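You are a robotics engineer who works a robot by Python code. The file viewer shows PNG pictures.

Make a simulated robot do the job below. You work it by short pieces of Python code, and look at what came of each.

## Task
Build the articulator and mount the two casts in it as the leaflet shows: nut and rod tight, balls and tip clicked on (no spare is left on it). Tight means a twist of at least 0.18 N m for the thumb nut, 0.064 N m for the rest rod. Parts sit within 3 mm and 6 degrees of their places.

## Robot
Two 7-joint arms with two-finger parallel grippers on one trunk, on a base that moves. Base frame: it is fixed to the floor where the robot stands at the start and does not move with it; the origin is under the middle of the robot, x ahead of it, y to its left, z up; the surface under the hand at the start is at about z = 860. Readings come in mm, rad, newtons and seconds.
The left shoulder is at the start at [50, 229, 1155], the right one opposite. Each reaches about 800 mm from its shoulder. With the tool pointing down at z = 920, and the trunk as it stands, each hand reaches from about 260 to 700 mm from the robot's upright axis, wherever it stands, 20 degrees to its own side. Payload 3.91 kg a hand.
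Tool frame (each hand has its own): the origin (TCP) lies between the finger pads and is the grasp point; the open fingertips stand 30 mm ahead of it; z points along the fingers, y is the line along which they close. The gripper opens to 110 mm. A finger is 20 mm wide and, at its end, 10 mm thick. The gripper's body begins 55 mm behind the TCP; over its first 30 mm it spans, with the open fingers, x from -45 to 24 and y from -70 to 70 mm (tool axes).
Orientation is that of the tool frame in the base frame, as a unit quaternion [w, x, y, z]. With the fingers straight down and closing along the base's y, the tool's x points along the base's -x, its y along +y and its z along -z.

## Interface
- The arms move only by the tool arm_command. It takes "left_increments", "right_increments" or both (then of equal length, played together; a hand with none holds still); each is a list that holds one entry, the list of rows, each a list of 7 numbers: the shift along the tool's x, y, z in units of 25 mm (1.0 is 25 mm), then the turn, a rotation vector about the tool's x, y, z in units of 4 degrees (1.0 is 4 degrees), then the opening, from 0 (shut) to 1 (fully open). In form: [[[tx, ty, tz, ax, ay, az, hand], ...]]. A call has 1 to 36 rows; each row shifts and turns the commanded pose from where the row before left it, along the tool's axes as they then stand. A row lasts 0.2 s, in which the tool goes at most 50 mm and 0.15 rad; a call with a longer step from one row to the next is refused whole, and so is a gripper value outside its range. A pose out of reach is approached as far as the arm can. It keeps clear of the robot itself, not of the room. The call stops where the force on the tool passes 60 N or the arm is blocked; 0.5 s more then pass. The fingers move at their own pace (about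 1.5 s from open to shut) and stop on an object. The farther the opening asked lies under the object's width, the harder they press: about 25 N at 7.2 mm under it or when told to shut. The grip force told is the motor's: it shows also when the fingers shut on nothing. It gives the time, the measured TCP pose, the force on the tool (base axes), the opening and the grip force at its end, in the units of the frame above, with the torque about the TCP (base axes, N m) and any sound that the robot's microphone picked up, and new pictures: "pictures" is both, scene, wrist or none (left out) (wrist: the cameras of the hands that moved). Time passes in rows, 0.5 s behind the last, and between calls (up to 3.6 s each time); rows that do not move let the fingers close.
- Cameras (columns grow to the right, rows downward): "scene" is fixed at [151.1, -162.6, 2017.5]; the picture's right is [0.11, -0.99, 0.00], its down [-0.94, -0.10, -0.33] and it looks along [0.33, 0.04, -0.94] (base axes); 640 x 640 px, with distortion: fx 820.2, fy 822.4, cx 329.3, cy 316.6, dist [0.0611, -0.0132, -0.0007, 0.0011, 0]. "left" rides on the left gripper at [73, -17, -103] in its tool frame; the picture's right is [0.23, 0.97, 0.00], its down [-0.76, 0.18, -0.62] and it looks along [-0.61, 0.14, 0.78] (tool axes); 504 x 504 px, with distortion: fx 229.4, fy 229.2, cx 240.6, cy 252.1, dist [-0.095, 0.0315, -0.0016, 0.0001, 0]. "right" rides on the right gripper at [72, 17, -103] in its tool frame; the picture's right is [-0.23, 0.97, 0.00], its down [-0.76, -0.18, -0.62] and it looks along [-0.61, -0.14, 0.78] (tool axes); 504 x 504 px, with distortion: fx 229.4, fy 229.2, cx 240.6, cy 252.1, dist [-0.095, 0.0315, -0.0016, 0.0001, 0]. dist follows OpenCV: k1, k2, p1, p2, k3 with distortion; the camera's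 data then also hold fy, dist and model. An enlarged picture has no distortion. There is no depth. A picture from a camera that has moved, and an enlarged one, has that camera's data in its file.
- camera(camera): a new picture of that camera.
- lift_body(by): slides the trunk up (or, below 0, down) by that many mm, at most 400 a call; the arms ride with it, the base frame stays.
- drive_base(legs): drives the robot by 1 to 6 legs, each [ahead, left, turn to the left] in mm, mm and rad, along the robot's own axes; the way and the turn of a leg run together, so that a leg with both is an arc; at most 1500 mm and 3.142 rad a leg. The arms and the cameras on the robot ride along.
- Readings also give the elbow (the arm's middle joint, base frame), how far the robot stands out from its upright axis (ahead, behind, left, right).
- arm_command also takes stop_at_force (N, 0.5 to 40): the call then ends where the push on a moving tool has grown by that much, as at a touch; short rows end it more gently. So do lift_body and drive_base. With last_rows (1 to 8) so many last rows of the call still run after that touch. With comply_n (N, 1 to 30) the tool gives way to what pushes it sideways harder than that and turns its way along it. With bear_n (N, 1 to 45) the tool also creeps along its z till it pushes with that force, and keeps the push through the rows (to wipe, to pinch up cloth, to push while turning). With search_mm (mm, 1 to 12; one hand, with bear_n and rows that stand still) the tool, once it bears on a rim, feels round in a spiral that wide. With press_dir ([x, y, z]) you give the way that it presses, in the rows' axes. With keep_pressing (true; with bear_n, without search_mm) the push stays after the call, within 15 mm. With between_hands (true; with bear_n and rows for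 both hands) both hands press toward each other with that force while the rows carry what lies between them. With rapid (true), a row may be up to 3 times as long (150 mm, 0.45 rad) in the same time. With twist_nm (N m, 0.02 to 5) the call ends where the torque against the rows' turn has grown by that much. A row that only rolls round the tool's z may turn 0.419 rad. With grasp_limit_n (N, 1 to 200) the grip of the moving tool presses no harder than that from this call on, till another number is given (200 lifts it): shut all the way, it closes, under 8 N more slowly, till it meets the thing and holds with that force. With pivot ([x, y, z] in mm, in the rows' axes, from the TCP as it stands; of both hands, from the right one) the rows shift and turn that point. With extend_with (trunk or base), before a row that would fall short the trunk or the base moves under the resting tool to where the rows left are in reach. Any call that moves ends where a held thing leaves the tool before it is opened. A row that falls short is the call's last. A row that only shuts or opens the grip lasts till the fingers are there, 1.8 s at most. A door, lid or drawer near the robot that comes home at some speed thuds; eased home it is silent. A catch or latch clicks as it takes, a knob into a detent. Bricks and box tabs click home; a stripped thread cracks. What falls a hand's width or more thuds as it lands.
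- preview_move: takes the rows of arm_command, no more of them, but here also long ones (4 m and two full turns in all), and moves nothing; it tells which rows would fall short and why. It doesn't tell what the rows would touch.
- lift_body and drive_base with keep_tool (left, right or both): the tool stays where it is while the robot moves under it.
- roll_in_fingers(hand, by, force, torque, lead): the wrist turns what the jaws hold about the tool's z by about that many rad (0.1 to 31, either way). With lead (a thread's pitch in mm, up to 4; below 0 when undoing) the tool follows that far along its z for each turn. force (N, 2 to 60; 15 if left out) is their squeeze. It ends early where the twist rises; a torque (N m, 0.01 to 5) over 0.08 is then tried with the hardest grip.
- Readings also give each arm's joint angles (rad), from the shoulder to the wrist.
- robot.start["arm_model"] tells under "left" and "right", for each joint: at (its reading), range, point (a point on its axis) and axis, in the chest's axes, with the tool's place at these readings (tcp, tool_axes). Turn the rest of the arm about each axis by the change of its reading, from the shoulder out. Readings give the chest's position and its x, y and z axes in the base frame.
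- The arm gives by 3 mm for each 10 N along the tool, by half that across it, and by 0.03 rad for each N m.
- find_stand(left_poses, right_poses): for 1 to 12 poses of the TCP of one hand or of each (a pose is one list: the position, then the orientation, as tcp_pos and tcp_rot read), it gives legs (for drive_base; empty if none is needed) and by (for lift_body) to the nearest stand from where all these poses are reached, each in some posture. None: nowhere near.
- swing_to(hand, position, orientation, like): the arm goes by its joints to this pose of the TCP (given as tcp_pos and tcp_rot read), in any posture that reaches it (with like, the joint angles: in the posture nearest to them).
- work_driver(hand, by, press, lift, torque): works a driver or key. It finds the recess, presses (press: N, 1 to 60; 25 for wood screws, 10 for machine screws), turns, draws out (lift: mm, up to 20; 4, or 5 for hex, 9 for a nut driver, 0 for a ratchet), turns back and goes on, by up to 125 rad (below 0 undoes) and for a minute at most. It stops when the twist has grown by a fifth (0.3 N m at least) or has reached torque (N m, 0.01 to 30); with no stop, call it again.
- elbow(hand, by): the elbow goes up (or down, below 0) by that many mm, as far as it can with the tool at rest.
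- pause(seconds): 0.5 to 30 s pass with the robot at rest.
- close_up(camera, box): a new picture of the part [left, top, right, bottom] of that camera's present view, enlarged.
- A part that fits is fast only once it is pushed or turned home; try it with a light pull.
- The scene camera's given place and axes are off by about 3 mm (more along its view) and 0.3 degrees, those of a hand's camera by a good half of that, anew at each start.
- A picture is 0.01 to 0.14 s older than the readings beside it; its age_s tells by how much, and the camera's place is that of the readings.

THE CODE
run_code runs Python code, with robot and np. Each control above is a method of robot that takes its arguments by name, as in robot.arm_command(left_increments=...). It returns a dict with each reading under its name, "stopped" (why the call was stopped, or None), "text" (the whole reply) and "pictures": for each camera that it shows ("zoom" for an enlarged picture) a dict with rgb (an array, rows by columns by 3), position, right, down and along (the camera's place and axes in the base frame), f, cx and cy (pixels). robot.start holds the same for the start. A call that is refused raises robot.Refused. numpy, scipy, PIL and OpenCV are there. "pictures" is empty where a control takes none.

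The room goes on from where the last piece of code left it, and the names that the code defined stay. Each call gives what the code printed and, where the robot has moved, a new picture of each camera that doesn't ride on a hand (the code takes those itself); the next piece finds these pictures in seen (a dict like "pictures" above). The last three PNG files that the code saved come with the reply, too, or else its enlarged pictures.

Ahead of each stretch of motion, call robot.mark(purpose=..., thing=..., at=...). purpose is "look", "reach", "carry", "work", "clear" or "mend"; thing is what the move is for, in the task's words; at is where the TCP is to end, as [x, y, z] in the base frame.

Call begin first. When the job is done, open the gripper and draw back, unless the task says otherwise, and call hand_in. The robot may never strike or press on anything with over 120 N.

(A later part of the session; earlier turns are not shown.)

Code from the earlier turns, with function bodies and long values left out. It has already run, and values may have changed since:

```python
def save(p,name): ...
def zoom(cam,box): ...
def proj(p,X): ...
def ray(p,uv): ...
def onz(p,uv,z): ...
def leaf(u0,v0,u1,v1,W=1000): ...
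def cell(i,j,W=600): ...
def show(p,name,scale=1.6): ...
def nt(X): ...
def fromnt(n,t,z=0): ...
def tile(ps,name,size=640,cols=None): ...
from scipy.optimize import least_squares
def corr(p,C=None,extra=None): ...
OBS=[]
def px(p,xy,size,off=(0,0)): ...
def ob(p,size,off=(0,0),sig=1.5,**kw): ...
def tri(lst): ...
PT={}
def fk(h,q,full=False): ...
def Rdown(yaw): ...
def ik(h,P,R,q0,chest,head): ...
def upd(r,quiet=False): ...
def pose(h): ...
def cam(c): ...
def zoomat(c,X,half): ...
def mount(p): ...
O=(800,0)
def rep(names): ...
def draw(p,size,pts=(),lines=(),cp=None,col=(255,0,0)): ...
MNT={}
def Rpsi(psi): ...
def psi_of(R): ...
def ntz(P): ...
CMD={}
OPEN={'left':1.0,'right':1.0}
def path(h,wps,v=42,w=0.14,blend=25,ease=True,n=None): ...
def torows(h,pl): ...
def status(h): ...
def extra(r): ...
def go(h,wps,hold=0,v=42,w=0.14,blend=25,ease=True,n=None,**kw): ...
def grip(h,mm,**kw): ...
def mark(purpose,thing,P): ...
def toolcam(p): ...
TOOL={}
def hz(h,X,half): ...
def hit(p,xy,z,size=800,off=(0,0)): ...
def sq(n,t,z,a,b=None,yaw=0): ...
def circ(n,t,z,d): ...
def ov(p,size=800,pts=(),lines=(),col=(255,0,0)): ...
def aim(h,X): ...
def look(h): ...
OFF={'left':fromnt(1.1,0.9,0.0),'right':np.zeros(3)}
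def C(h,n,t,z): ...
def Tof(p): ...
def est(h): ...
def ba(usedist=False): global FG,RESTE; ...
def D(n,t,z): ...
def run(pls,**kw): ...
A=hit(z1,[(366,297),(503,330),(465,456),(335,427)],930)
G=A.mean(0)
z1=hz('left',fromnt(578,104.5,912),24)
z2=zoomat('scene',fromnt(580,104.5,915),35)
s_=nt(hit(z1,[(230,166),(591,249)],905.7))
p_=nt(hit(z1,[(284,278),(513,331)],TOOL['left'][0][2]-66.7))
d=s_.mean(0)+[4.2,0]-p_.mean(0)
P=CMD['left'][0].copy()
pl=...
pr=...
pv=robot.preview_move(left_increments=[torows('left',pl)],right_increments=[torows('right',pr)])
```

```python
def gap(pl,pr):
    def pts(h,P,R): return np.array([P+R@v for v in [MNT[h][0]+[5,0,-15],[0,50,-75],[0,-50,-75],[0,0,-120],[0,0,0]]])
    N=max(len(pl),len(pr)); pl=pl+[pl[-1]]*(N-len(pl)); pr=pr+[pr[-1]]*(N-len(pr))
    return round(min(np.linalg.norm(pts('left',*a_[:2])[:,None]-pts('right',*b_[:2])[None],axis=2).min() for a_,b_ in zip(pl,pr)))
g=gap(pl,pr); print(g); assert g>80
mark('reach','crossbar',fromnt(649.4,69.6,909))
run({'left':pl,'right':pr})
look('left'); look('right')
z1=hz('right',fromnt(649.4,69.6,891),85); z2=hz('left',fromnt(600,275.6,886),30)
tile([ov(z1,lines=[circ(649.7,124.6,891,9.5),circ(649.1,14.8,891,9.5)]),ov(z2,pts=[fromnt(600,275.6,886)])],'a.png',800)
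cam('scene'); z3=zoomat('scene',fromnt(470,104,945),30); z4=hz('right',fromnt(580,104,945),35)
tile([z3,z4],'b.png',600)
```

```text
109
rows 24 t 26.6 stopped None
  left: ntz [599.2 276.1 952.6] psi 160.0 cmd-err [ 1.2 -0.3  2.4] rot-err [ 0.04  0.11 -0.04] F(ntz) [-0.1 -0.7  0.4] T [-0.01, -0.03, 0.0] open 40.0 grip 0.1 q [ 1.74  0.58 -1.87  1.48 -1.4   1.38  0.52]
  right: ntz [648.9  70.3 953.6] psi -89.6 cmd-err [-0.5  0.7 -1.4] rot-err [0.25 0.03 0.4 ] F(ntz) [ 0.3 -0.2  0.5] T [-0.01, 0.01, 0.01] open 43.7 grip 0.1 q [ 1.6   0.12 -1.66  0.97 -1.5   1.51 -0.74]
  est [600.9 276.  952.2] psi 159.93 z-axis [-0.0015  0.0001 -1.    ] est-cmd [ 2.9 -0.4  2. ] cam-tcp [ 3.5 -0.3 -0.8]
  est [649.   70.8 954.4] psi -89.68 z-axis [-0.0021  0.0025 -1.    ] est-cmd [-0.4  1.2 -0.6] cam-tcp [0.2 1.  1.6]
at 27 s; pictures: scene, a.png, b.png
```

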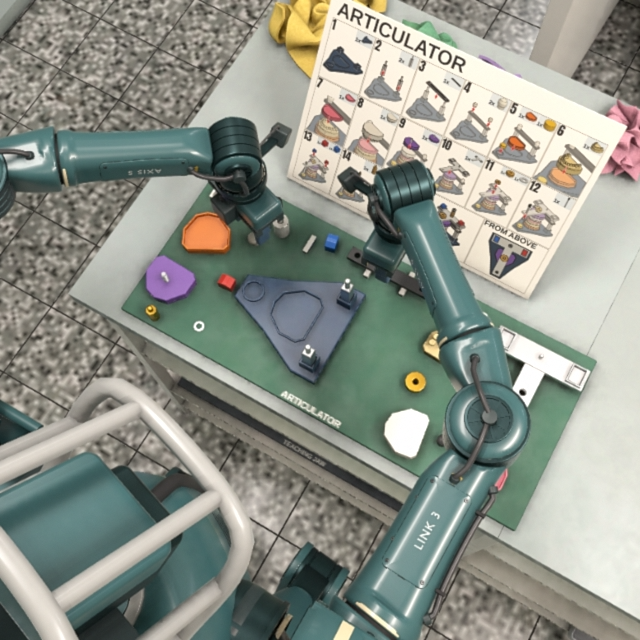

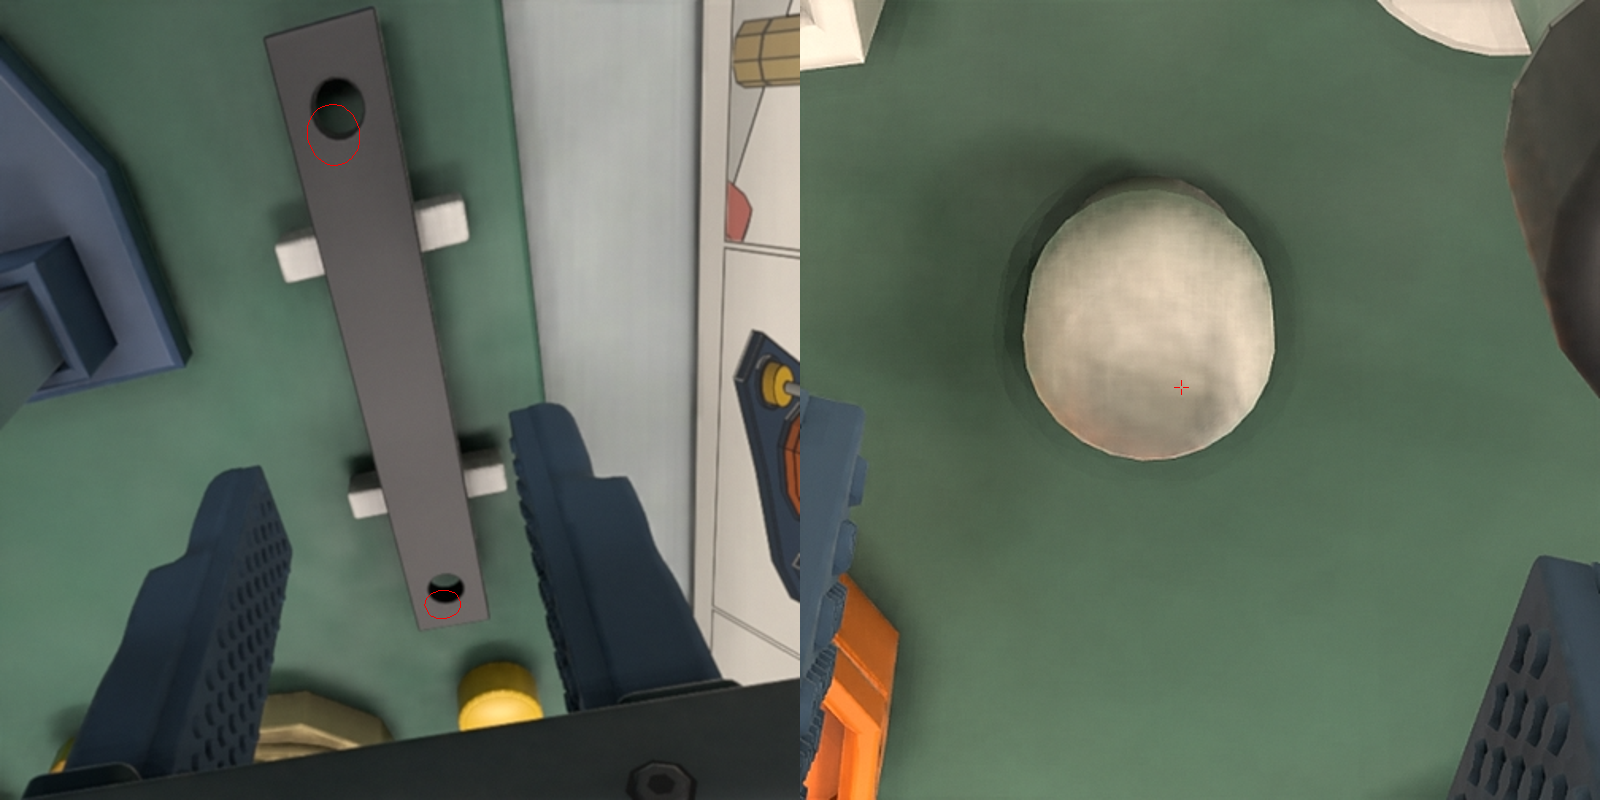

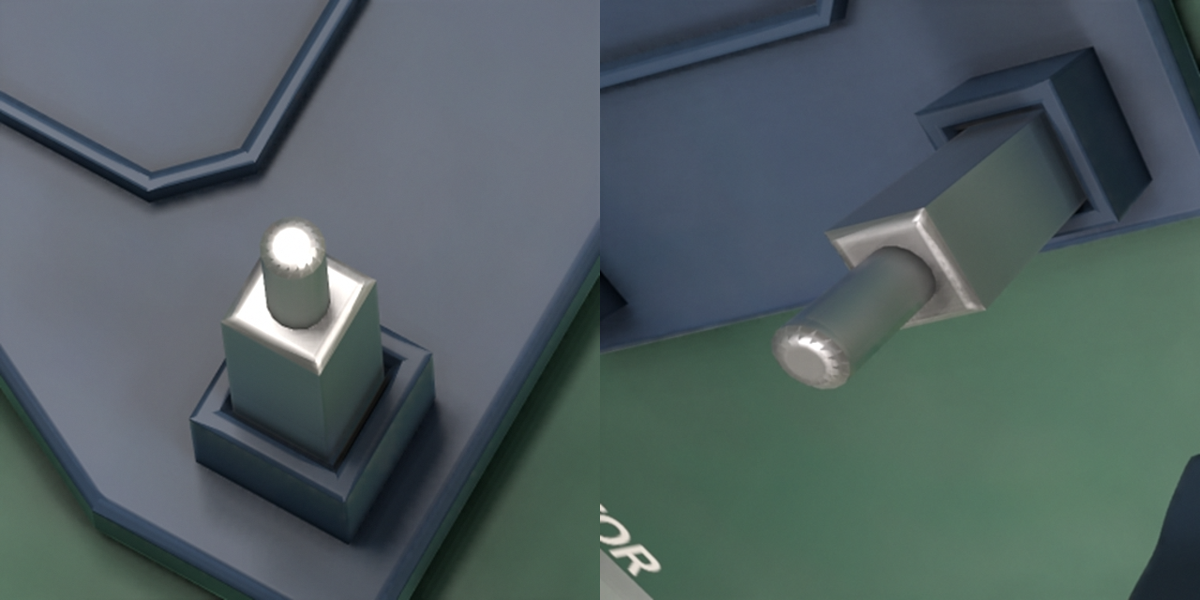

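```python
for zz in(889,891,893):
    A=hit(z1,[(337,108),(446,588)],zz); print(zz,nt(A).round(1).ravel(),np.linalg.norm(A[0]-A[1]).round(2))
print(nt(hit(z1,[(264,38),(374,8),(488,618),(420,629)],891)).round(1).ravel())
print('hole',nt(hit(z1,[(310,108),(365,108),(337,78),(337,139)],891)).round(1).ravel())
def cone(p,pts,size=800,off=(0,0)):
    q=toolcam(p) if 'T' in p else corr(p); d=ray(q,[px(p,c_,size,off) for c_ in pts])
    w=np.linalg.lstsq(d,np.ones(len(d)),rcond=None)[0]; ax=w/np.linalg.norm(w); return q['position'],ax,np.arccos(1/np.linalg.norm(w))
def sphere(p,pts,z,size=800,off=(0,0)):
    c0,ax,an=cone(p,pts,size,off); t=(z-c0[2])/ax[2]; return c0+ax*t,2*t*np.sin(an)
B,dia=sphere(z2,[(1024,330),(1274,330),(1149,460),(1149,191),(1060,426),(1240,426),(1060,229),(1240,229)],886,800,O); print(ntz(B).round(1),dia)
print('postA by right',nt(hit(z4,[(828,231),(921,208),(985,309)],942.3,600,(600,0))).round(1).ravel(),nt(hit(z4,(806,358),965.3,600,(600,0))).round(1), nt(hit(z4,[(917,113),(1050,80),(1119,222)],905.7,600,(600,0))).round(1).ravel())
print('postB scene',nt(hit(z3,(293,245),965.3,600)).round(1),nt(hit(z3,[(222,322),(319,374),(376,279)],942.3,600)).round(1).ravel())
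BALL1=aim('left',B); print(ntz(BALL1))
```

```text
889 [651.2 128.4 650.7  18.6] 109.79
891 [651.4 128.5 650.9  20. ] 108.49
893 [651.6 128.7 651.1  21.5] 107.19
[642.  141.  661.2 140.8 660.1   7.8 641.5   8. ]
hole [646.7 129.6 656.3 127.4 652.6 132.8 650.1 123.9]
[604.9 277.4 886. ] 19.31386621295313
postA by right [574.9 114.5 587.8 114.6 588.2 100.7] [581.6 108. ] [570.9 119.  592.9 118.9 593.   96.7]
postB scene [470.6 104.5] [463.6 111.4 463.7  97.7 477.6  97.7]
[601.98490902 277.83158628 883.9964058 ]
at 27 s; pictures: none, as the robot has not moved
```

```python
ob(z1,800,barL=(337,108),barR=(446,588))
ob(z4,600,(600,0),sA_mp=(917,113),sA_pp=(1050,80),sA_pm=(1119,222))
OBS.append(('ball1',z2,proj(toolcam(z2),B)[0],3.0))
zl=hz('left',fromnt(636,330,890),50); zr=hz('right',fromnt(520,150,890),80)
tile([ov(zl,pts=[PT[k] for k in ['h1_mm','h1_mp','h1_pm','h2_mm','h2_mp','h2_pm']]),ov(zr,pts=[PT[k] for k in ['sB_mp','sB_pp','sB_pm','rimL3','rimL4','sA_mp']])],'a.png',800)
```

```text
at 27 s; pictures: a.png
```

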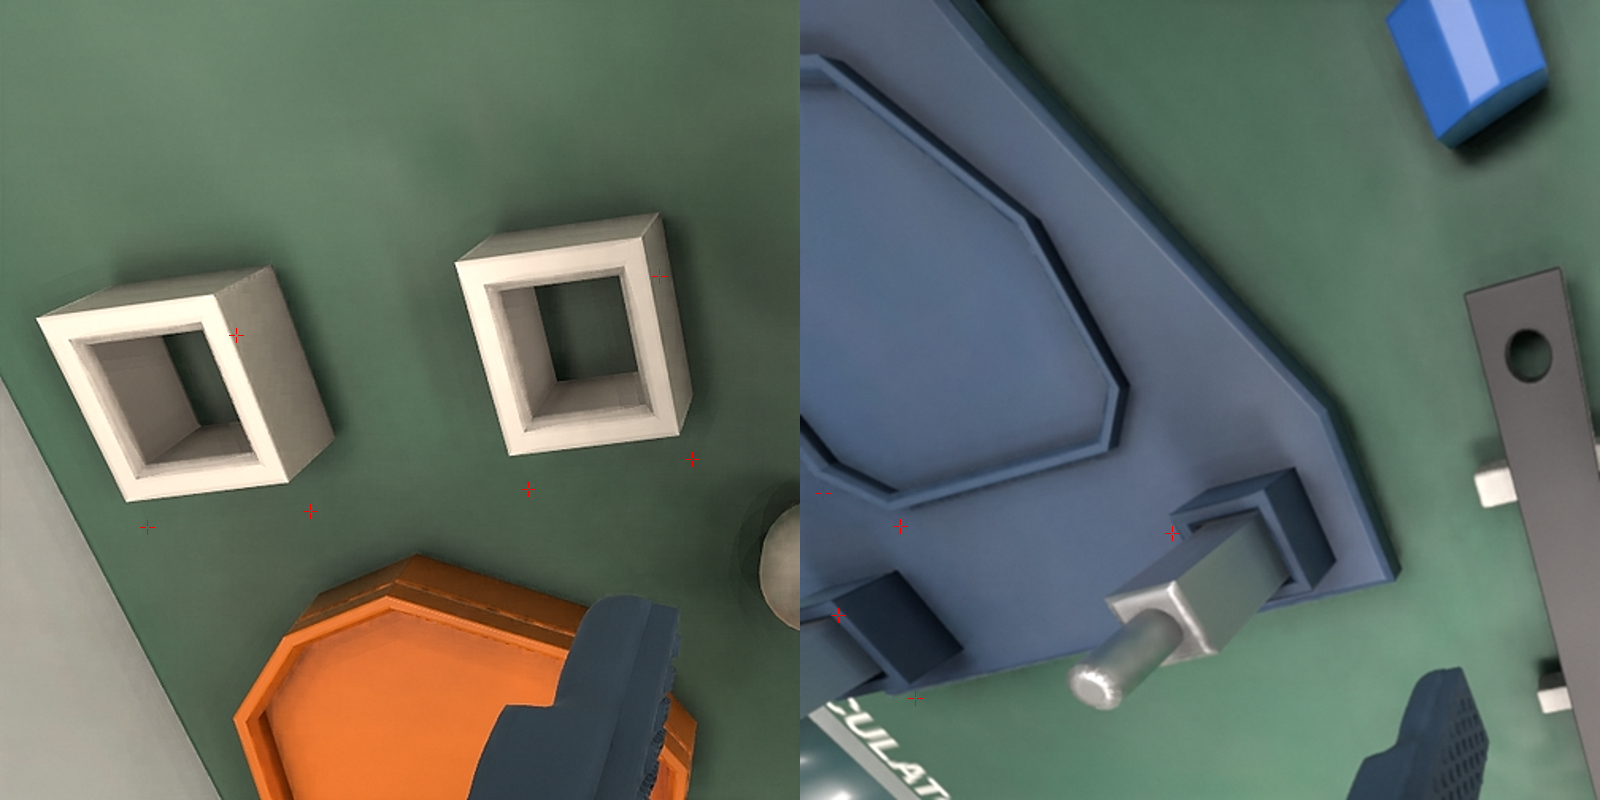

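```python
ob(zl,800,h1_pm=(215,295),h1_mm=(287,484),h1_mp=(128,502),h1b_mm=(335,438),h2_pm=(641,237),h2_mm=(678,436),h2_mp=(510,456),h2b_mm=(693,403),oR1=(390,597),oF=(284,637),oL1=(234,720))
ob(zr,800,O,sB_pp=(836,600),sB_pm=(906,683),rimR4=(1110,451),rimL4=(895,507))
import inspect
def lm(f,x0,it=8,c=2.0):
    x=x0.copy()
    for k in range(it):
        r=f(x); w=(1+(r/c)**2)**-0.25
        J=np.stack([(f(x+1e-3*e)-r)/1e-3 for e in np.eye(len(x))],1)
        for j in range(6):
            dx=np.linalg.lstsq(J*w[:,None],-r*w,rcond=None)[0]; w=(1+((r+J@dx)/c)**2)**-0.25
        x=x+dx
        if np.abs(dx).max()<0.03: break
    class S: pass
    s=S(); s.x=x; s.fun=f(x); s.jac=J*w[:,None]; return s
_ls=least_squares
def ba2(usedist):
    global least_squares
    least_squares=lambda f,x0,**k: lm(f,x0,4)
    try: ba(usedist)
    finally: least_squares=_ls
for u in(False,True):
    ba2(u); rep(['sB_mm','sB_pp','sBb_mm','sA_mm','sA_pp','washer','h1b_mm','barL','barR','q2_mm','p2','ball1','ball2','ring','kL4','Tch','Pp_pp','Pm_pp'])
```

```text
outlier h2_pm left2 [-3.2 -0.1]
scene [ 1.2 -1.3 -4.7 -0.6 -8.   4.2] [1.7 1.8 1.5 1.6 1.4 1. ] 
left [ 70.4 -16.7 -99.7] [-2.2  0.5 -1.2] [0.4 0.3 0.7 1.5 1.3 1. ] 
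right [  70.4   16.9 -101.1] [ 0.4  0.7 -0.9] [0.4 0.3 0.7 1.9 1.6 1.2] 
finger [ 9.6 55.9 29.6] rms 0.62
  left0 [-0.   0.  -0.1] [-0.2  0.1  0. ];  left15 [-0.8  0.3  0.3] [0.1 0.  0.3];  left2 [ 0.1  0.1 -0. ] [ 0.4 -0.4 -0.5];  left6 [ 0.5  0.3 -0.1] [-0.  -0.1  0.1];  right0 [0.1 0.1 0.2] [ 0.1 -0.5  0.5];  right15 [ 0.5 -0.8 -0. ] [-0.2 -0.   0. ];  right2 [-0.4 -0.2 -0.4] [ 0.   0.8 -0.3];
sB_mm [460.4  94.1] 901.2 | sB_pp [482.7 116.7] 901.0 | sBb_mm [460.4  94.2] 881.4 | sA_mm [570.2  94.5] 901.3 | sA_pp [592.6 116.5] 901.4 | washer [443.1 279.2] 869.2 | h1b_mm [625.9 349.4] 869.0 | barL [651.4 126.2] 885.8 | barR [650.9  16.1] 885.8 | q2_mm [630.4 299.4] 925.2 | p2 [636.9 305.7] 948.6 | ball1 [601.4 278. ] 880.6 | ball2 [654.2 -80. ] 880.7 | ring [525.8 233.2] 887.0 | kL4 [ 484.7 -201.8] 879.7 | Tch [ 579.8 -178.5] 889.6 | Pp_pp [ 651.8 -112.8] 897.2 | Pm_pp [ 651.3 -222.6] 896.3 | 
  outlier h2_pm left2 [-3.2 -0.1]
scene [ 1.2 -1.2 -4.9 -0.5 -7.9  4.2] [1.7 1.8 1.1 1.6 1.4 1. ] 
left [ 70.5 -16.8 -99.8] [-2.3  0.6 -1.2] [0.4 0.3 0.7 1.5 1.3 1. ] 
right [  70.4   16.9 -101.2] [ 0.4  0.5 -0.9] [0.4 0.3 0.7 1.9 1.5 1.2] 
finger [ 9.6 55.9 29.6] rms 0.62
  left0 [-0.1  0.1 -0.1] [-0.3  0.1  0. ];  left15 [-0.8  0.3  0.3] [0.1 0.  0.3];  left2 [ 0.1  0.1 -0. ] [ 0.4 -0.4 -0.5];  left6 [ 0.5  0.3 -0.1] [-0.  -0.1  0.1];  right0 [0.  0.1 0.3] [ 0.1 -0.5  0.6];  right15 [ 0.6 -0.8 -0.1] [-0.2 -0.  -0. ];  right2 [-0.4 -0.2 -0.4] [ 0.   0.8 -0.3];
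sB_mm [460.4  94.1] 901.2 | sB_pp [482.7 116.7] 900.9 | sBb_mm [460.4  94.2] 881.4 | sA_mm [570.3  94.4] 901.3 | sA_pp [592.7 116.5] 901.3 | washer [443.1 279.2] 869.2 | h1b_mm [625.9 349.5] 869.0 | barL [651.5 126.1] 885.8 | barR [651.   16.1] 885.8 | q2_mm [630.4 299.5] 925.2 | p2 [636.9 305.7] 948.6 | ball1 [601.4 278. ] 880.6 | ball2 [654.2 -80. ] 880.7 | ring [525.8 233.2] 887.0 | kL4 [ 484.7 -201.8] 879.7 | Tch [ 579.9 -178.5] 889.5 | Pp_pp [ 651.9 -112.8] 897.0 | Pm_pp [ 651.5 -222.8] 896.1 |
at 27 s; pictures: none, as the robot has not moved
```

```python
MAT=869.0
OFF['left']=D(2.0,0.0,2.2); OFF['right']=D(0.2,0.4,-0.6)
A=hit(z1,[(337,108),(446,588)],885.9); print(nt(A).round(1).ravel(),np.linalg.norm(A[0]-A[1]).round(2))
B,dia=sphere(z2,[(1024,330),(1274,330),(1149,460),(1149,191),(1060,426),(1240,426),(1060,229),(1240,229)],880.4,800,O); BALL1=aim('left',B); print(ntz(B).round(1),dia,ntz(BALL1))
rep(['pintop','pinhold','yel','nut','tip','stud','rodtop','oF','oL4','oR4','lL4','lR4','lL2','cL4','cR4','uF','Pp_pp','T_mp','Tfh','Tstud'])
G=A.mean(0); G[2]=906
mark('reach','crossbar',G)
go('right',[(aim('right',G),Rpsi(-90.5),44)],v=25)
grip('right',0)
look('right'); P,R=TOOL['right']
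z1=hz('right',P+R@[15,0,22],70); tile([ov(z1,lines=[circ(*nt(P+R@[55,0,0]),885.9,9.5),circ(*nt(P+R@[-55,0,0]),885.9,9.5)])],'a.png',800)
```

```text
[650.9 127.1 650.5  17.3] 109.89
[602.5 277.7 880.4] 19.63761279372141 [599.54827895 278.07775125 878.3964058 ]
pintop [639.8 252.9] 962.0 | pinhold [638.2 252.4] 898.2 | yel [657.8 -40.4] 881.5 | nut [521.6 -40. ] 883.3 | tip [ 466.5 -111.6] 882.7 | stud [476.9 354.4] 910.8 | rodtop [422.9 342. ] 913.6 | oF [602.6 361.3] 885.3 | oL4 [534.7 355.4] 885.4 | oR4 [560.9 306.9] 885.3 | lL4 [568.6 -29.5] 884.7 | lR4 [564.6 -81.3] 885.0 | lL2 [597.4 -26.5] 885.0 | cL4 [425.3 -89.3] 897.1 | cR4 [477.  -83.3] 897.1 | uF [445.3 356.1] 884.2 | Pp_pp [ 651.9 -112.8] 897.0 | T_mp [ 621.6 -108.9] 889.4 | Tfh [ 509.7 -178.3] 889.4 | Tstud [ 638.  -178.9] 898.7 | 
rows 4 t 28.0 stopped None
  right: ntz [649.7  70.6 906.6] psi -90.7 cmd-err [-1.4 -0.4 -0. ] rot-err [ 0.25  0.03 -0.18] F(ntz) [-0.4  0.6  0.5] T [-0.03, 0.0, -0.01] open 43.7 grip 0.1 q [ 1.52  0.11 -1.69  0.94 -1.54  1.44 -0.73]
rows 1 t 28.7 stopped None
  >> right_mean force: [-0.04, -0.07, 0.15]
  right: ntz [649.6  70.6 906.5] psi -90.7 cmd-err [-1.5 -0.4 -0.1] rot-err [ 0.25  0.03 -0.18] F(ntz) [-0.   0.9  0.6] T [-0.02, 0.0, 0.03] open 19.1 grip 25.0 q [ 1.52  0.11 -1.69  0.94 -1.54  1.44 -0.73]
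  est [649.9  70.8 906.8] psi -90.74 z-axis [-0.0023  0.0019 -1.    ] est-cmd [-1.2 -0.2  0.2] cam-tcp [0.5 0.5 0.6]
at 29 s; pictures: scene, a.png
```

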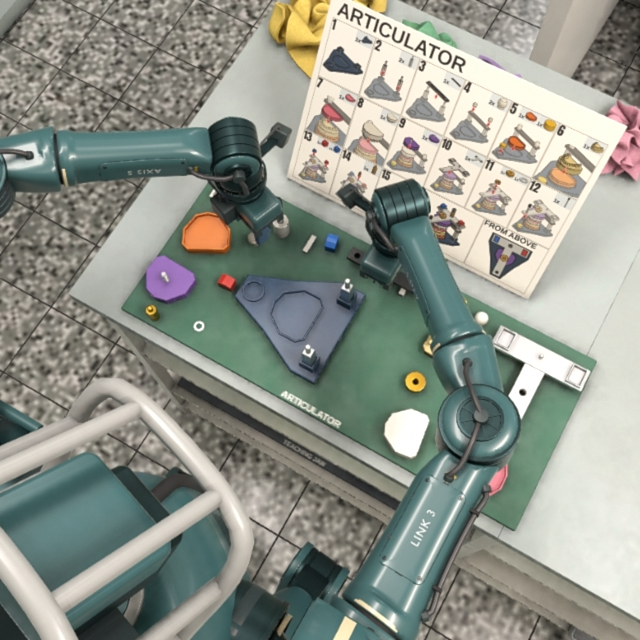

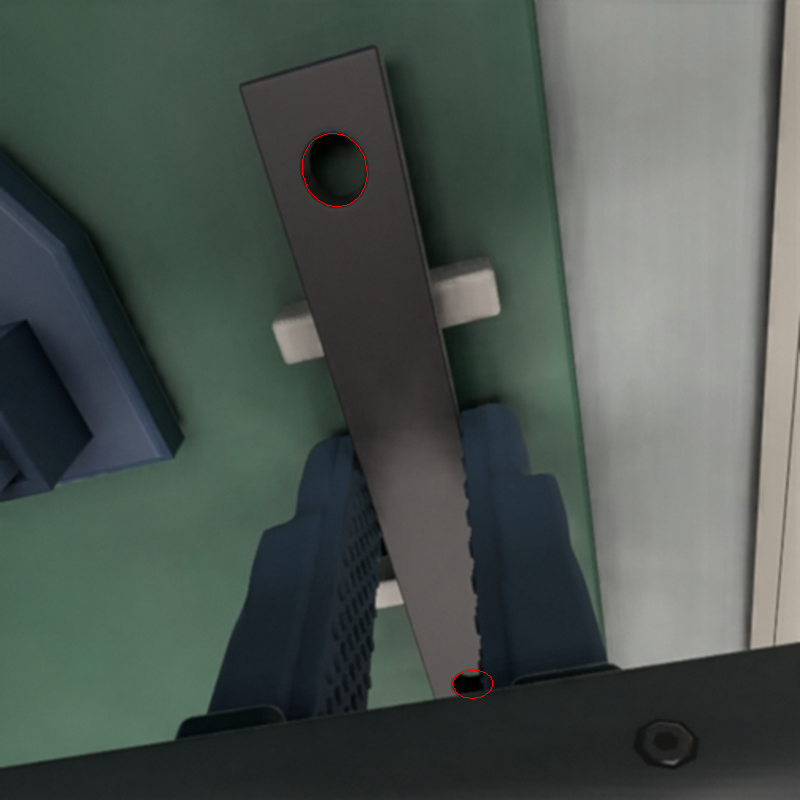

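```python
OFF['right']=D(-0.3,0.0,-0.3)
P=CMD['right'][0].copy()
mark('carry','crossbar',fromnt(526.5,105.5,966))
go('right',[(P+D(0,0,70),None,0),(C('right',630,75,1012),Rpsi(-72)),(C('right',526.5,105.5,1012),Rpsi(-8)),(C('right',526.5,105.5,994),Rpsi(0))],blend=25)
look('right'); P,R=TOOL['right']
z1=hz('right',fromnt(476,105.5,962),28); z2=hz('right',fromnt(570,105.5,940),55); cam('scene'); z3=zoomat('scene',fromnt(526,105.5,950),85)
L=[circ(471.5,105.4,961,8),circ(581.5,105.5,961,8),sq(471.5,105.4,937.6,14),sq(581.5,105.5,937.6,14),sq(471.5,105.4,901.2,22.4),sq(581.5,105.5,901.2,22.4)]
tile([ov(z1,lines=L),ov(z2,lines=L)],'a.png',800); tile([z3],'b.png',800)
```

```text
rows 15 t 32.1 stopped None
  right: ntz [526.7 106.8 993.4] psi -0.0 cmd-err [-0.1  1.3 -0.9] rot-err [-0.11  0.02 -0.04] F(ntz) [ 0.4 -0.6  0. ] T [-0.02, 0.0, 0.01] open 19.0 grip 25.2 q [ 1.64  0.25 -1.57  1.56 -1.5   1.59 -1.84]
  est [526.9 106.6 994. ] psi -0.0 z-axis [ 0.0004 -0.0008 -1.    ] est-cmd [ 0.1  1.1 -0.3] cam-tcp [ 0.3 -0.4  1.2]
at 32 s; pictures: scene, a.png, b.png
```

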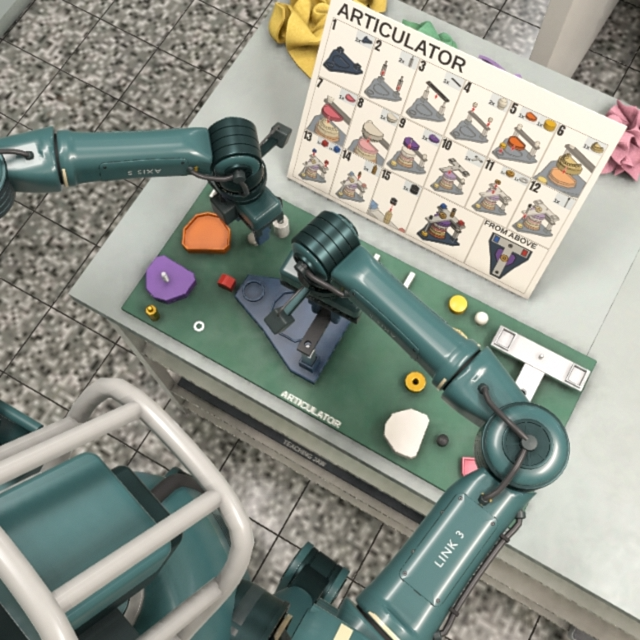

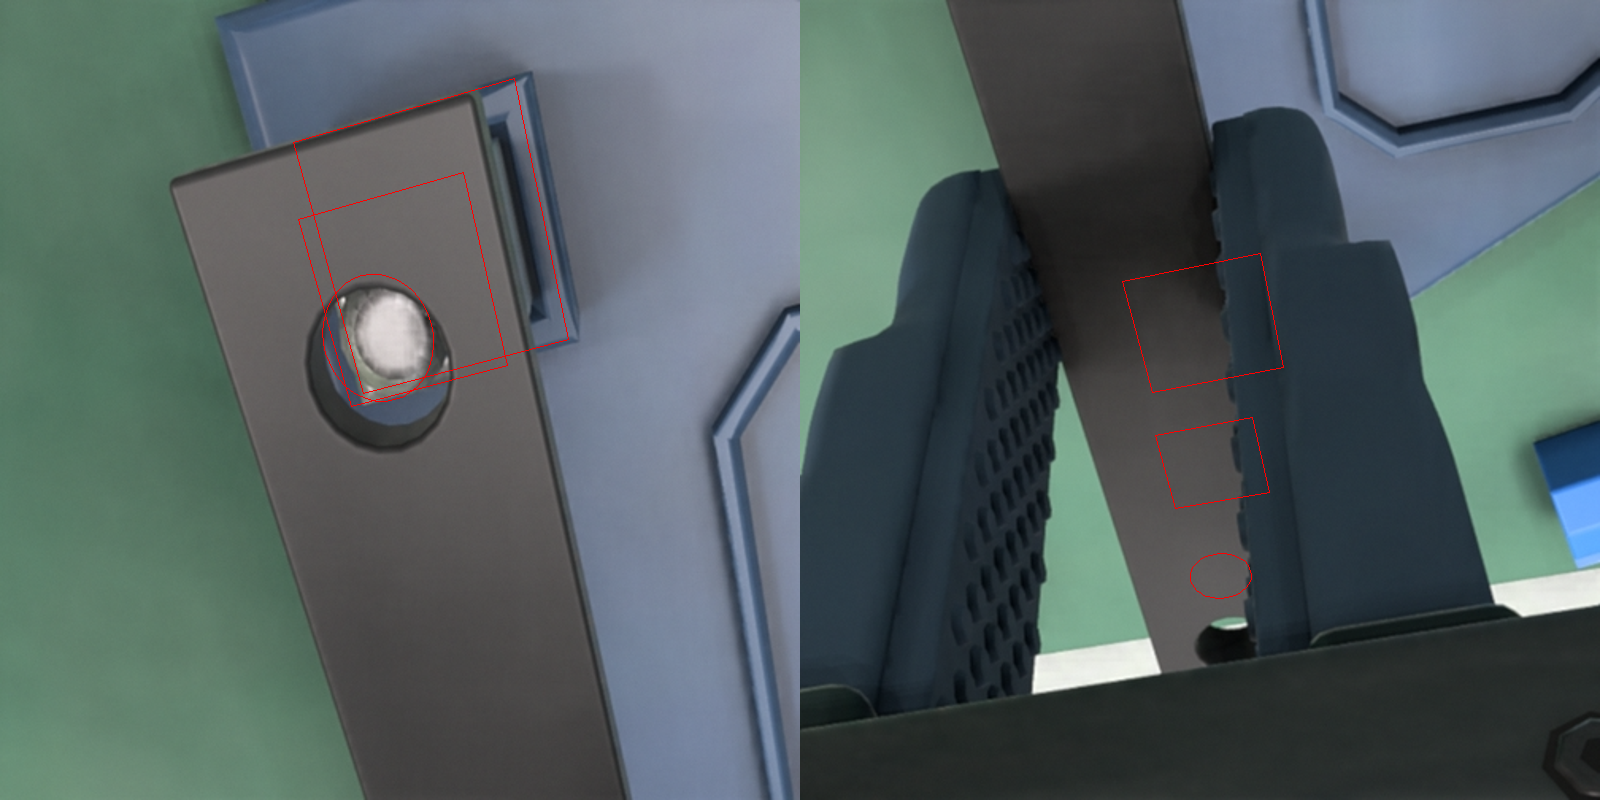

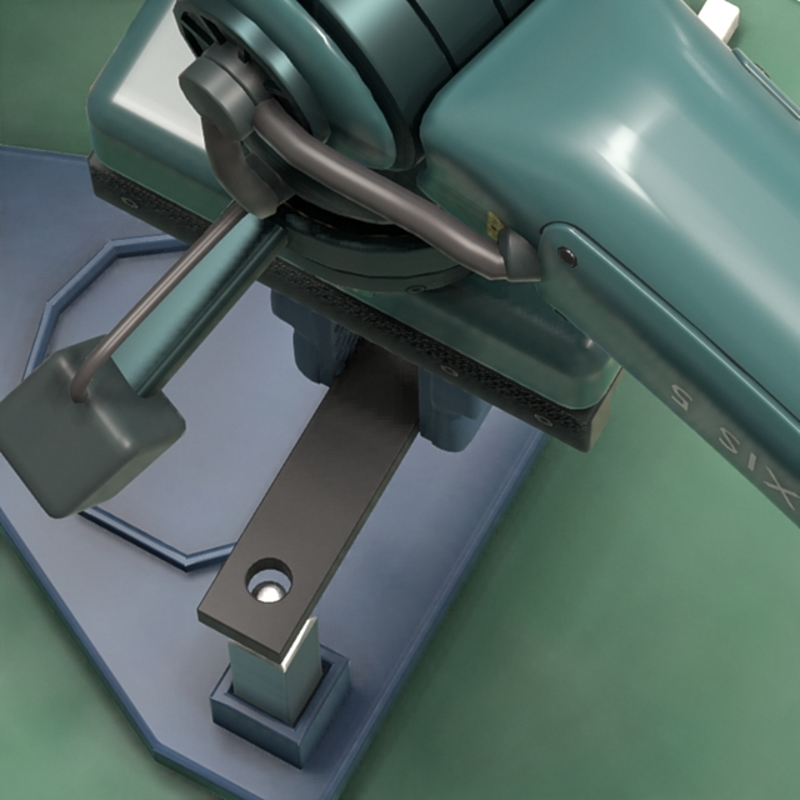

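```python
hole=nt(hit(z1,(379,367),P[2]-20.9)); pin=nt(hit(z1,(390,335),961)); print(hole.round(1),pin.round(1),nt(P).round(1))
print('sB',nt(hit(z1,[(532,72),(579,342)],901.2)).round(1).ravel(),'rim',nt(hit(z2,[(1328,114),(1399,155)],885.5,800,O)).round(1).ravel()); rep(['rimR4','rimL4','rimL3','sB_mp','sB_pp'])
print('bar edge',nt(hit(z1,[(170,184),(365,798),(476,94),(627,798)],P[2]-21.2)).round(1).ravel(),nt(hit(z2,[(1162,672)],P[2]-21.2,800,O)).round(1))
d=pin-hole; print(d)
```

```text
[471.7 106.6] [471.4 106.3] [526.9 106.6]
sB [460.2 118.3 483.2 117.7] rim [556.8 131.1 566.4 141.3]
rimR4 [555.6 129.6] 885.9 | rimL4 [497.8 129.5] 885.3 | rimL3 [487.6 139.7] 886.4 | sB_mp [460.2 116.6] 901.5 | sB_pp [482.7 116.7] 900.9 | 
bar edge [459.1  96.8 499.7  96.7 459.1 116.7 504.3 116.6] [585.1  96.7]
[-0.24492964 -0.30641939]
at 32 s; pictures: none, as the robot has not moved
```

```python
P=CMD['right'][0].copy()
r=go('right',[(P+D(-0.2,0,-3),),(P+D(-0.2,0,-30),)],v=4,blend=1,stop_at_force=6)
look('right'); z1=hz('right',fromnt(476,105.5,950),28); cam('scene'); z3=zoomat('scene',fromnt(480,105.5,940),40); tile([z1,z3],'a.png',600)
```

```text
rows 10 t 34.7 stopped stopped in row 10 (right hand): the force on the tool changed by as much as was asked; the commanded pose now lies on the row's line, as far along as the tool got
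  right: ntz [526.  106.2 968.2] psi -0.0 cmd-err [-0.6  0.7 -0.3] rot-err [-0.11  0.02 -0.04] F(ntz) [-0.5 -0.6  1.6] T [-0.02, -0.01, 0.0] open 19.0 grip 25.0 q [ 1.6   0.25 -1.6   1.56 -1.54  1.55 -1.83]
  est [526.3 106.2 968.6] psi -0.08 z-axis [-0.0003 -0.0017 -1.    ] est-cmd [-0.3  0.7  0.1] cam-tcp [ 0.6 -0.   0.7]
at 35 s; pictures: scene, a.png
```

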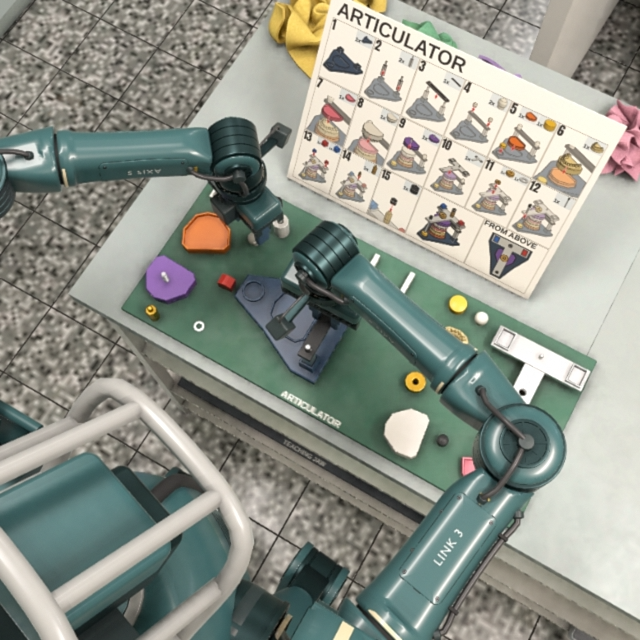

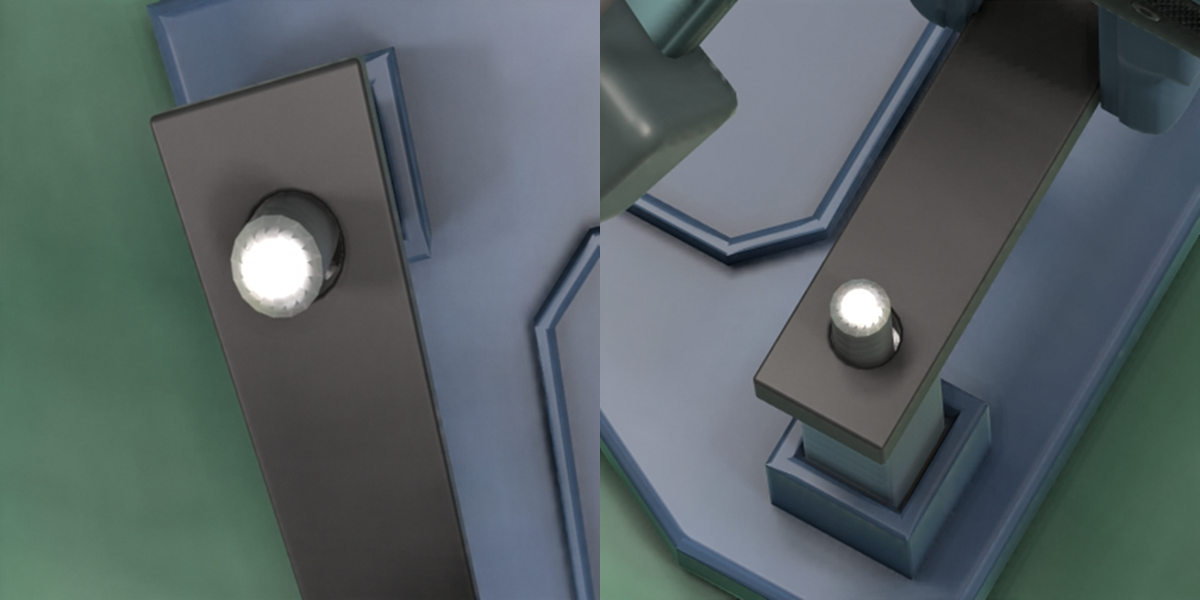

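```python
mark('clear','crossbar',fromnt(526.5,105.5,1005))
grip('right',30)
P=CMD['right'][0].copy()
pr=path('right',[(P+D(0,0,42),),(C('right',590,5,1010),Rpsi(-45)),(C('right',654.2,-80,985),Rpsi(-85),29),(C('right',654.2,-80,945),Rpsi(-90))],blend=20)
G=BALL1.copy(); G[2]=904.8-OFF['left'][2]
pl=path('left',[(G+[0,0,20],None,36),(G,)],v=12)
pl=[(CMD['left'][0],CMD['left'][1],OPEN['left'])]*(len(pr)-len(pl))+pl
print(gap(pl,pr))
mark('reach','balls',G+OFF['left'])
run({'left':pl,'right':pr})
look('left'); look('right')
z1=hz('left',fromnt(601.5,277.8,881),28); z2=hz('right',fromnt(654.2,-80,881),45)
P,R=TOOL['left']
tile([ov(z1,pts=[P+R@[0,0,P[2]-880.5]]),ov(z2,pts=[fromnt(654.2,-80,880.5)])],'a.png',800)
```

```text
rows 1 t 35.2 stopped None
  >> right_mean force: [-0.06, 0.2, 0.16]
  right: ntz [526.  106.1 968.1] psi -0.0 cmd-err [-0.6  0.6 -0.4] rot-err [-0.11  0.02 -0.04] F(ntz) [ 0.4  0.1 -0.5] T [-0.01, -0.05, 0.01] open 30.0 grip 0.1 q [ 1.6   0.25 -1.6   1.56 -1.54  1.55 -1.83]
100
rows 14 t 38.5 stopped None
  left: ntz [600.7 277.8 904.7] psi 159.8 cmd-err [ 1.1 -0.3  2.1] rot-err [ 0.15  0.06 -0.19] F(ntz) [ 0.3 -0.1 -0.2] T [-0.01, -0.01, -0.02] open 35.8 grip 0.0 q [ 1.66  0.57 -1.9   1.46 -1.46  1.3   0.52]
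  right: ntz [654.  -79.5 945.7] psi -90.0 cmd-err [-0.5  0.5  0.4] rot-err [-0.07 -0.32 -0.01] F(ntz) [-0.2 -0.4  0.5] T [-0.01, 0.05, 0.02] open 29.0 grip 0.1 q [ 1.56  0.49 -1.62  1.17 -1.56  1.52 -0.9 ]
  est [602.  277.5 904.9] psi 159.78 z-axis [-0.0023  0.0009 -1.    ] est-cmd [ 2.5 -0.5  2.3] cam-tcp [ 2.7 -0.4  0.5]
  est [653.9 -79.4 945.8] psi -90.06 z-axis [ 0.0037  0.0006 -1.    ] est-cmd [-0.6  0.6  0.5] cam-tcp [-0.1  0.3  0.2]
at 38 s; pictures: scene, a.png
```

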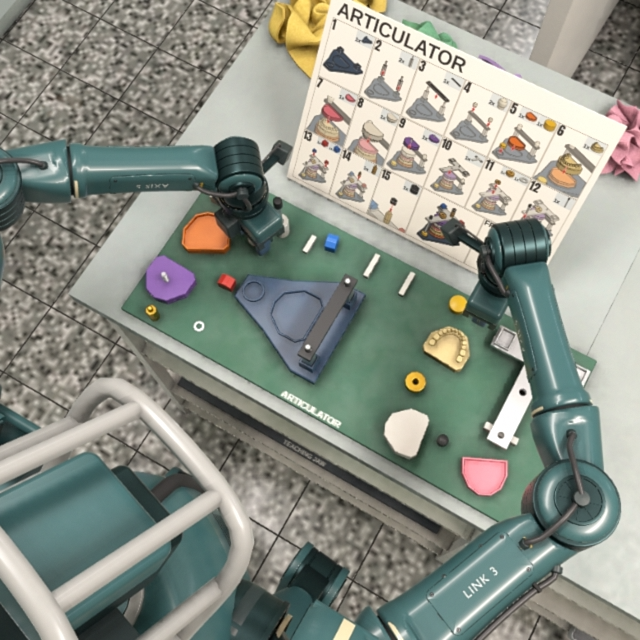

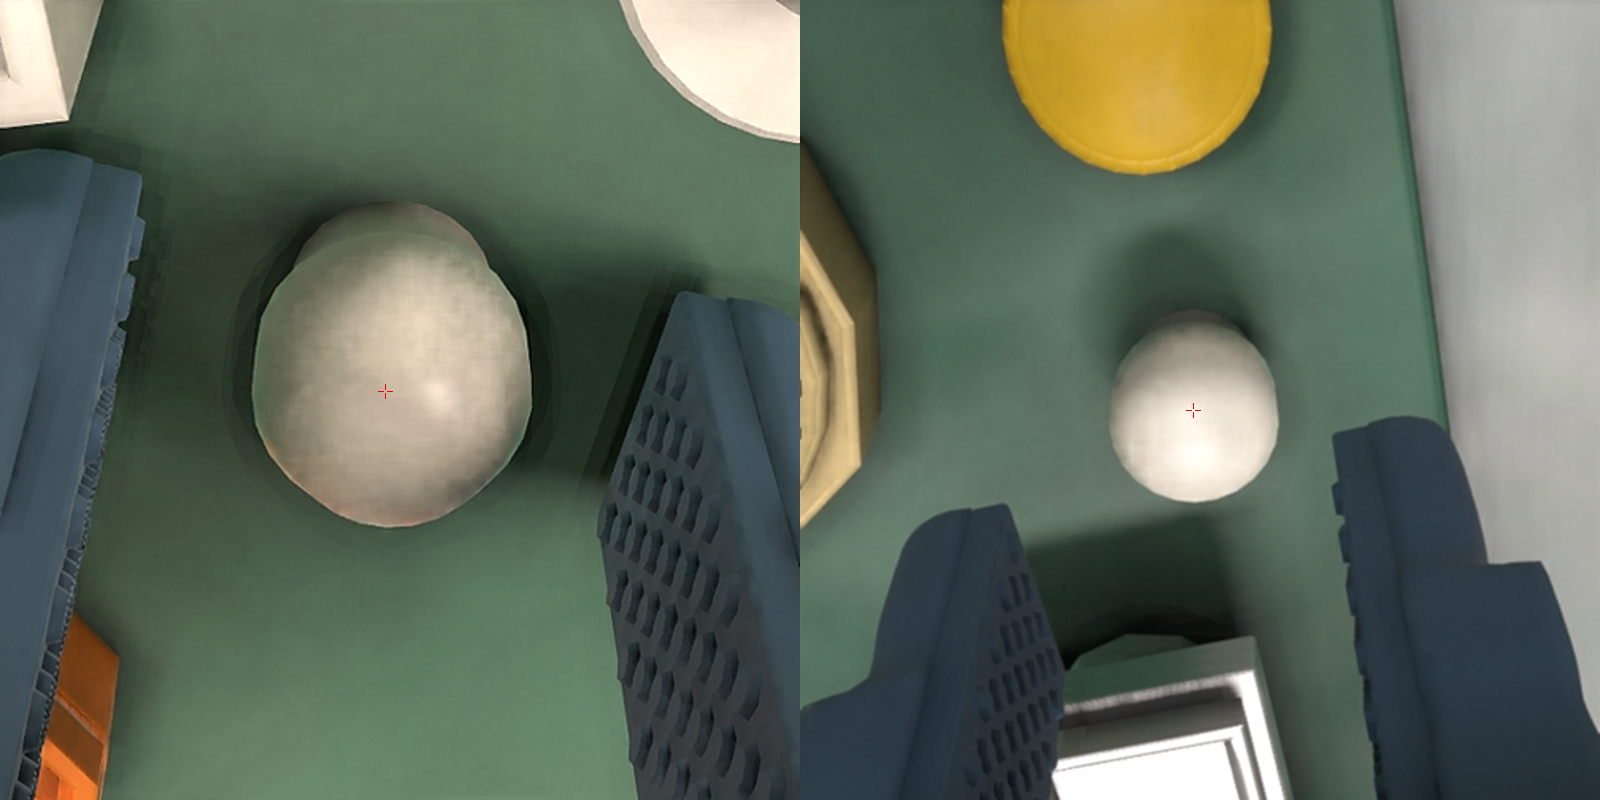

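```python
print('cast',nt(hit(z2,[(852,320),(862,466)],885,800,O)).round(1).ravel(),nt(hit(z2,[(878,280),(882,415)],869,800,O)).round(1).ravel())
B2,dia=sphere(z2,[(1110,418),(1279,418),(1194,502),(1134,478),(1254,478),(1130,356),(1258,356)],880.5,800,O); print(ntz(B2).round(1),dia)
B1,dia=sphere(z1,[(253,385),(532,385),(392,527),(290,480),(494,480),(290,275),(494,275)],880.5); print(ntz(B1).round(1),dia,TOOL['left'][1].T@(B1-TOOL['left'][0]))
P,R=TOOL['right']
# finger profile, seen on its camera-side face
def onplane(p,xy,P0,N,size=800,off=(0,0)):
    q=toolcam(p) if 'T' in p else corr(p); d=ray(q,[px(p,c_,size,off) for c_ in np.atleast_2d(xy)]); t=((P0-q['position'])@N)/(d@N); return q['position']+d*t[:,None]
F=onplane(z2,[(1333,436),(1410,416),(1450,435),(1486,563),(1540,562),(1598,770)],P+R@[9.5,0,0],R[:,0],800,O); print(((F-P)@R).round(1))
print('yellow',nt(hit(z2,[(1003,40),(1271,40),(1140,175)],881.5,800,O)).round(1).ravel())
```

```text
cast [621.5 -60.  616.5 -76.1] [621.3 -61.2 616.  -76.9]
[654.1 -80.7 880.5] 19.402186370028907
[602.8 277.  880.5] 19.579640393313703 [ 0.92180278  0.26288889 24.43339532]
[[  9.5  15.4  29.3]
 [  9.5  22.4  30. ]
 [  9.5  25.3  24.6]
 [  9.5  25.2   2.1]
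 [  9.5  29.    0.7]
 [  9.5  28.1 -24.9]]
yellow [644.9 -38.2 670.4 -44.1 654.7 -53.5]
at 38 s; pictures: none, as the robot has not moved
```

```python
G=aim('right',B2); G[2]=904.8-OFF['right'][2]
mark('reach','balls',G)
pr=path('right',[(G,None,29)],v=16)
run({'left':[(CMD['left'][0],CMD['left'][1],0)],'right':pr})
mark('carry','first ball',fromnt(471.5,105.5,983))
P=CMD['left'][0].copy()
pl=path('left',[(P+D(0,0,50),None,0),(C('left',530,185,1020),Rpsi(115)),(C('left',471.5,106.3,1019),Rpsi(90))],blend=25)
run({'left':pl,'right':[(CMD['right'][0],CMD['right'][1],0)]})
look('left'); P,R=TOOL['left']
z1=hz('left',fromnt(471.5,105.5,972),30); cam('scene'); z3=zoomat('scene',fromnt(471.5,105.5,965),35)
tile([ov(z1,pts=[P+R@[0.9,0,24.4]],lines=[circ(471.4,105.8,961,5),circ(471.4,105.8,947,9.5),circ(*nt(P+R@[0.9,0,0]),P[2]-35.9,15)]),z3],'a.png',800)
```

```text
rows 5 t 40.0 stopped None
  left: ntz [600.7 277.8 904.8] psi 159.8 cmd-err [ 1.1 -0.3  2.2] rot-err [ 0.15  0.06 -0.19] F(ntz) [-0.2 -0.1  0.1] T [0.0, -0.01, 0.02] open 18.0 grip 25.2 q [ 1.66  0.57 -1.9   1.46 -1.46  1.3   0.52]
  right: ntz [655.2 -80.9 905.4] psi -90.0 cmd-err [0.5 0.5 0.3] rot-err [-0.03 -0.16 -0.01] F(ntz) [-0.8 -0.9 -0.6] T [0.03, 0.0, -0.02] open 29.0 grip 0.1 q [ 1.49  0.48 -1.64  1.14 -1.59  1.45 -0.91]
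rows 12 t 42.9 stopped None
  left: ntz [ 471.2  105.5 1020.3] psi 89.7 cmd-err [ 1.7 -0.8  3.5] rot-err [-0.19  0.29 -0.33] F(ntz) [-0.2 -0.1  0.2] T [0.0, -0.01, 0.0] open 18.0 grip 24.5 q [ 1.82  0.27 -1.68  1.76 -1.33  1.49 -0.1 ]
  right: ntz [654.3 -79.7 905.4] psi -90.0 cmd-err [-0.4  1.6  0.3] rot-err [-0.03 -0.16 -0.01] F(ntz) [ 0.1  0.1 -0.1] T [-0.01, -0.01, -0.03] open 18.2 grip 24.9 q [ 1.49  0.48 -1.64  1.14 -1.59  1.45 -0.91]
  est [ 471.7  103.5 1020.1] psi 89.68 z-axis [-0.0035 -0.005  -1.    ] est-cmd [ 2.2 -2.8  3.3] cam-tcp [ 1.  -4.  -0.4]
at 43 s; pictures: scene, a.png
```

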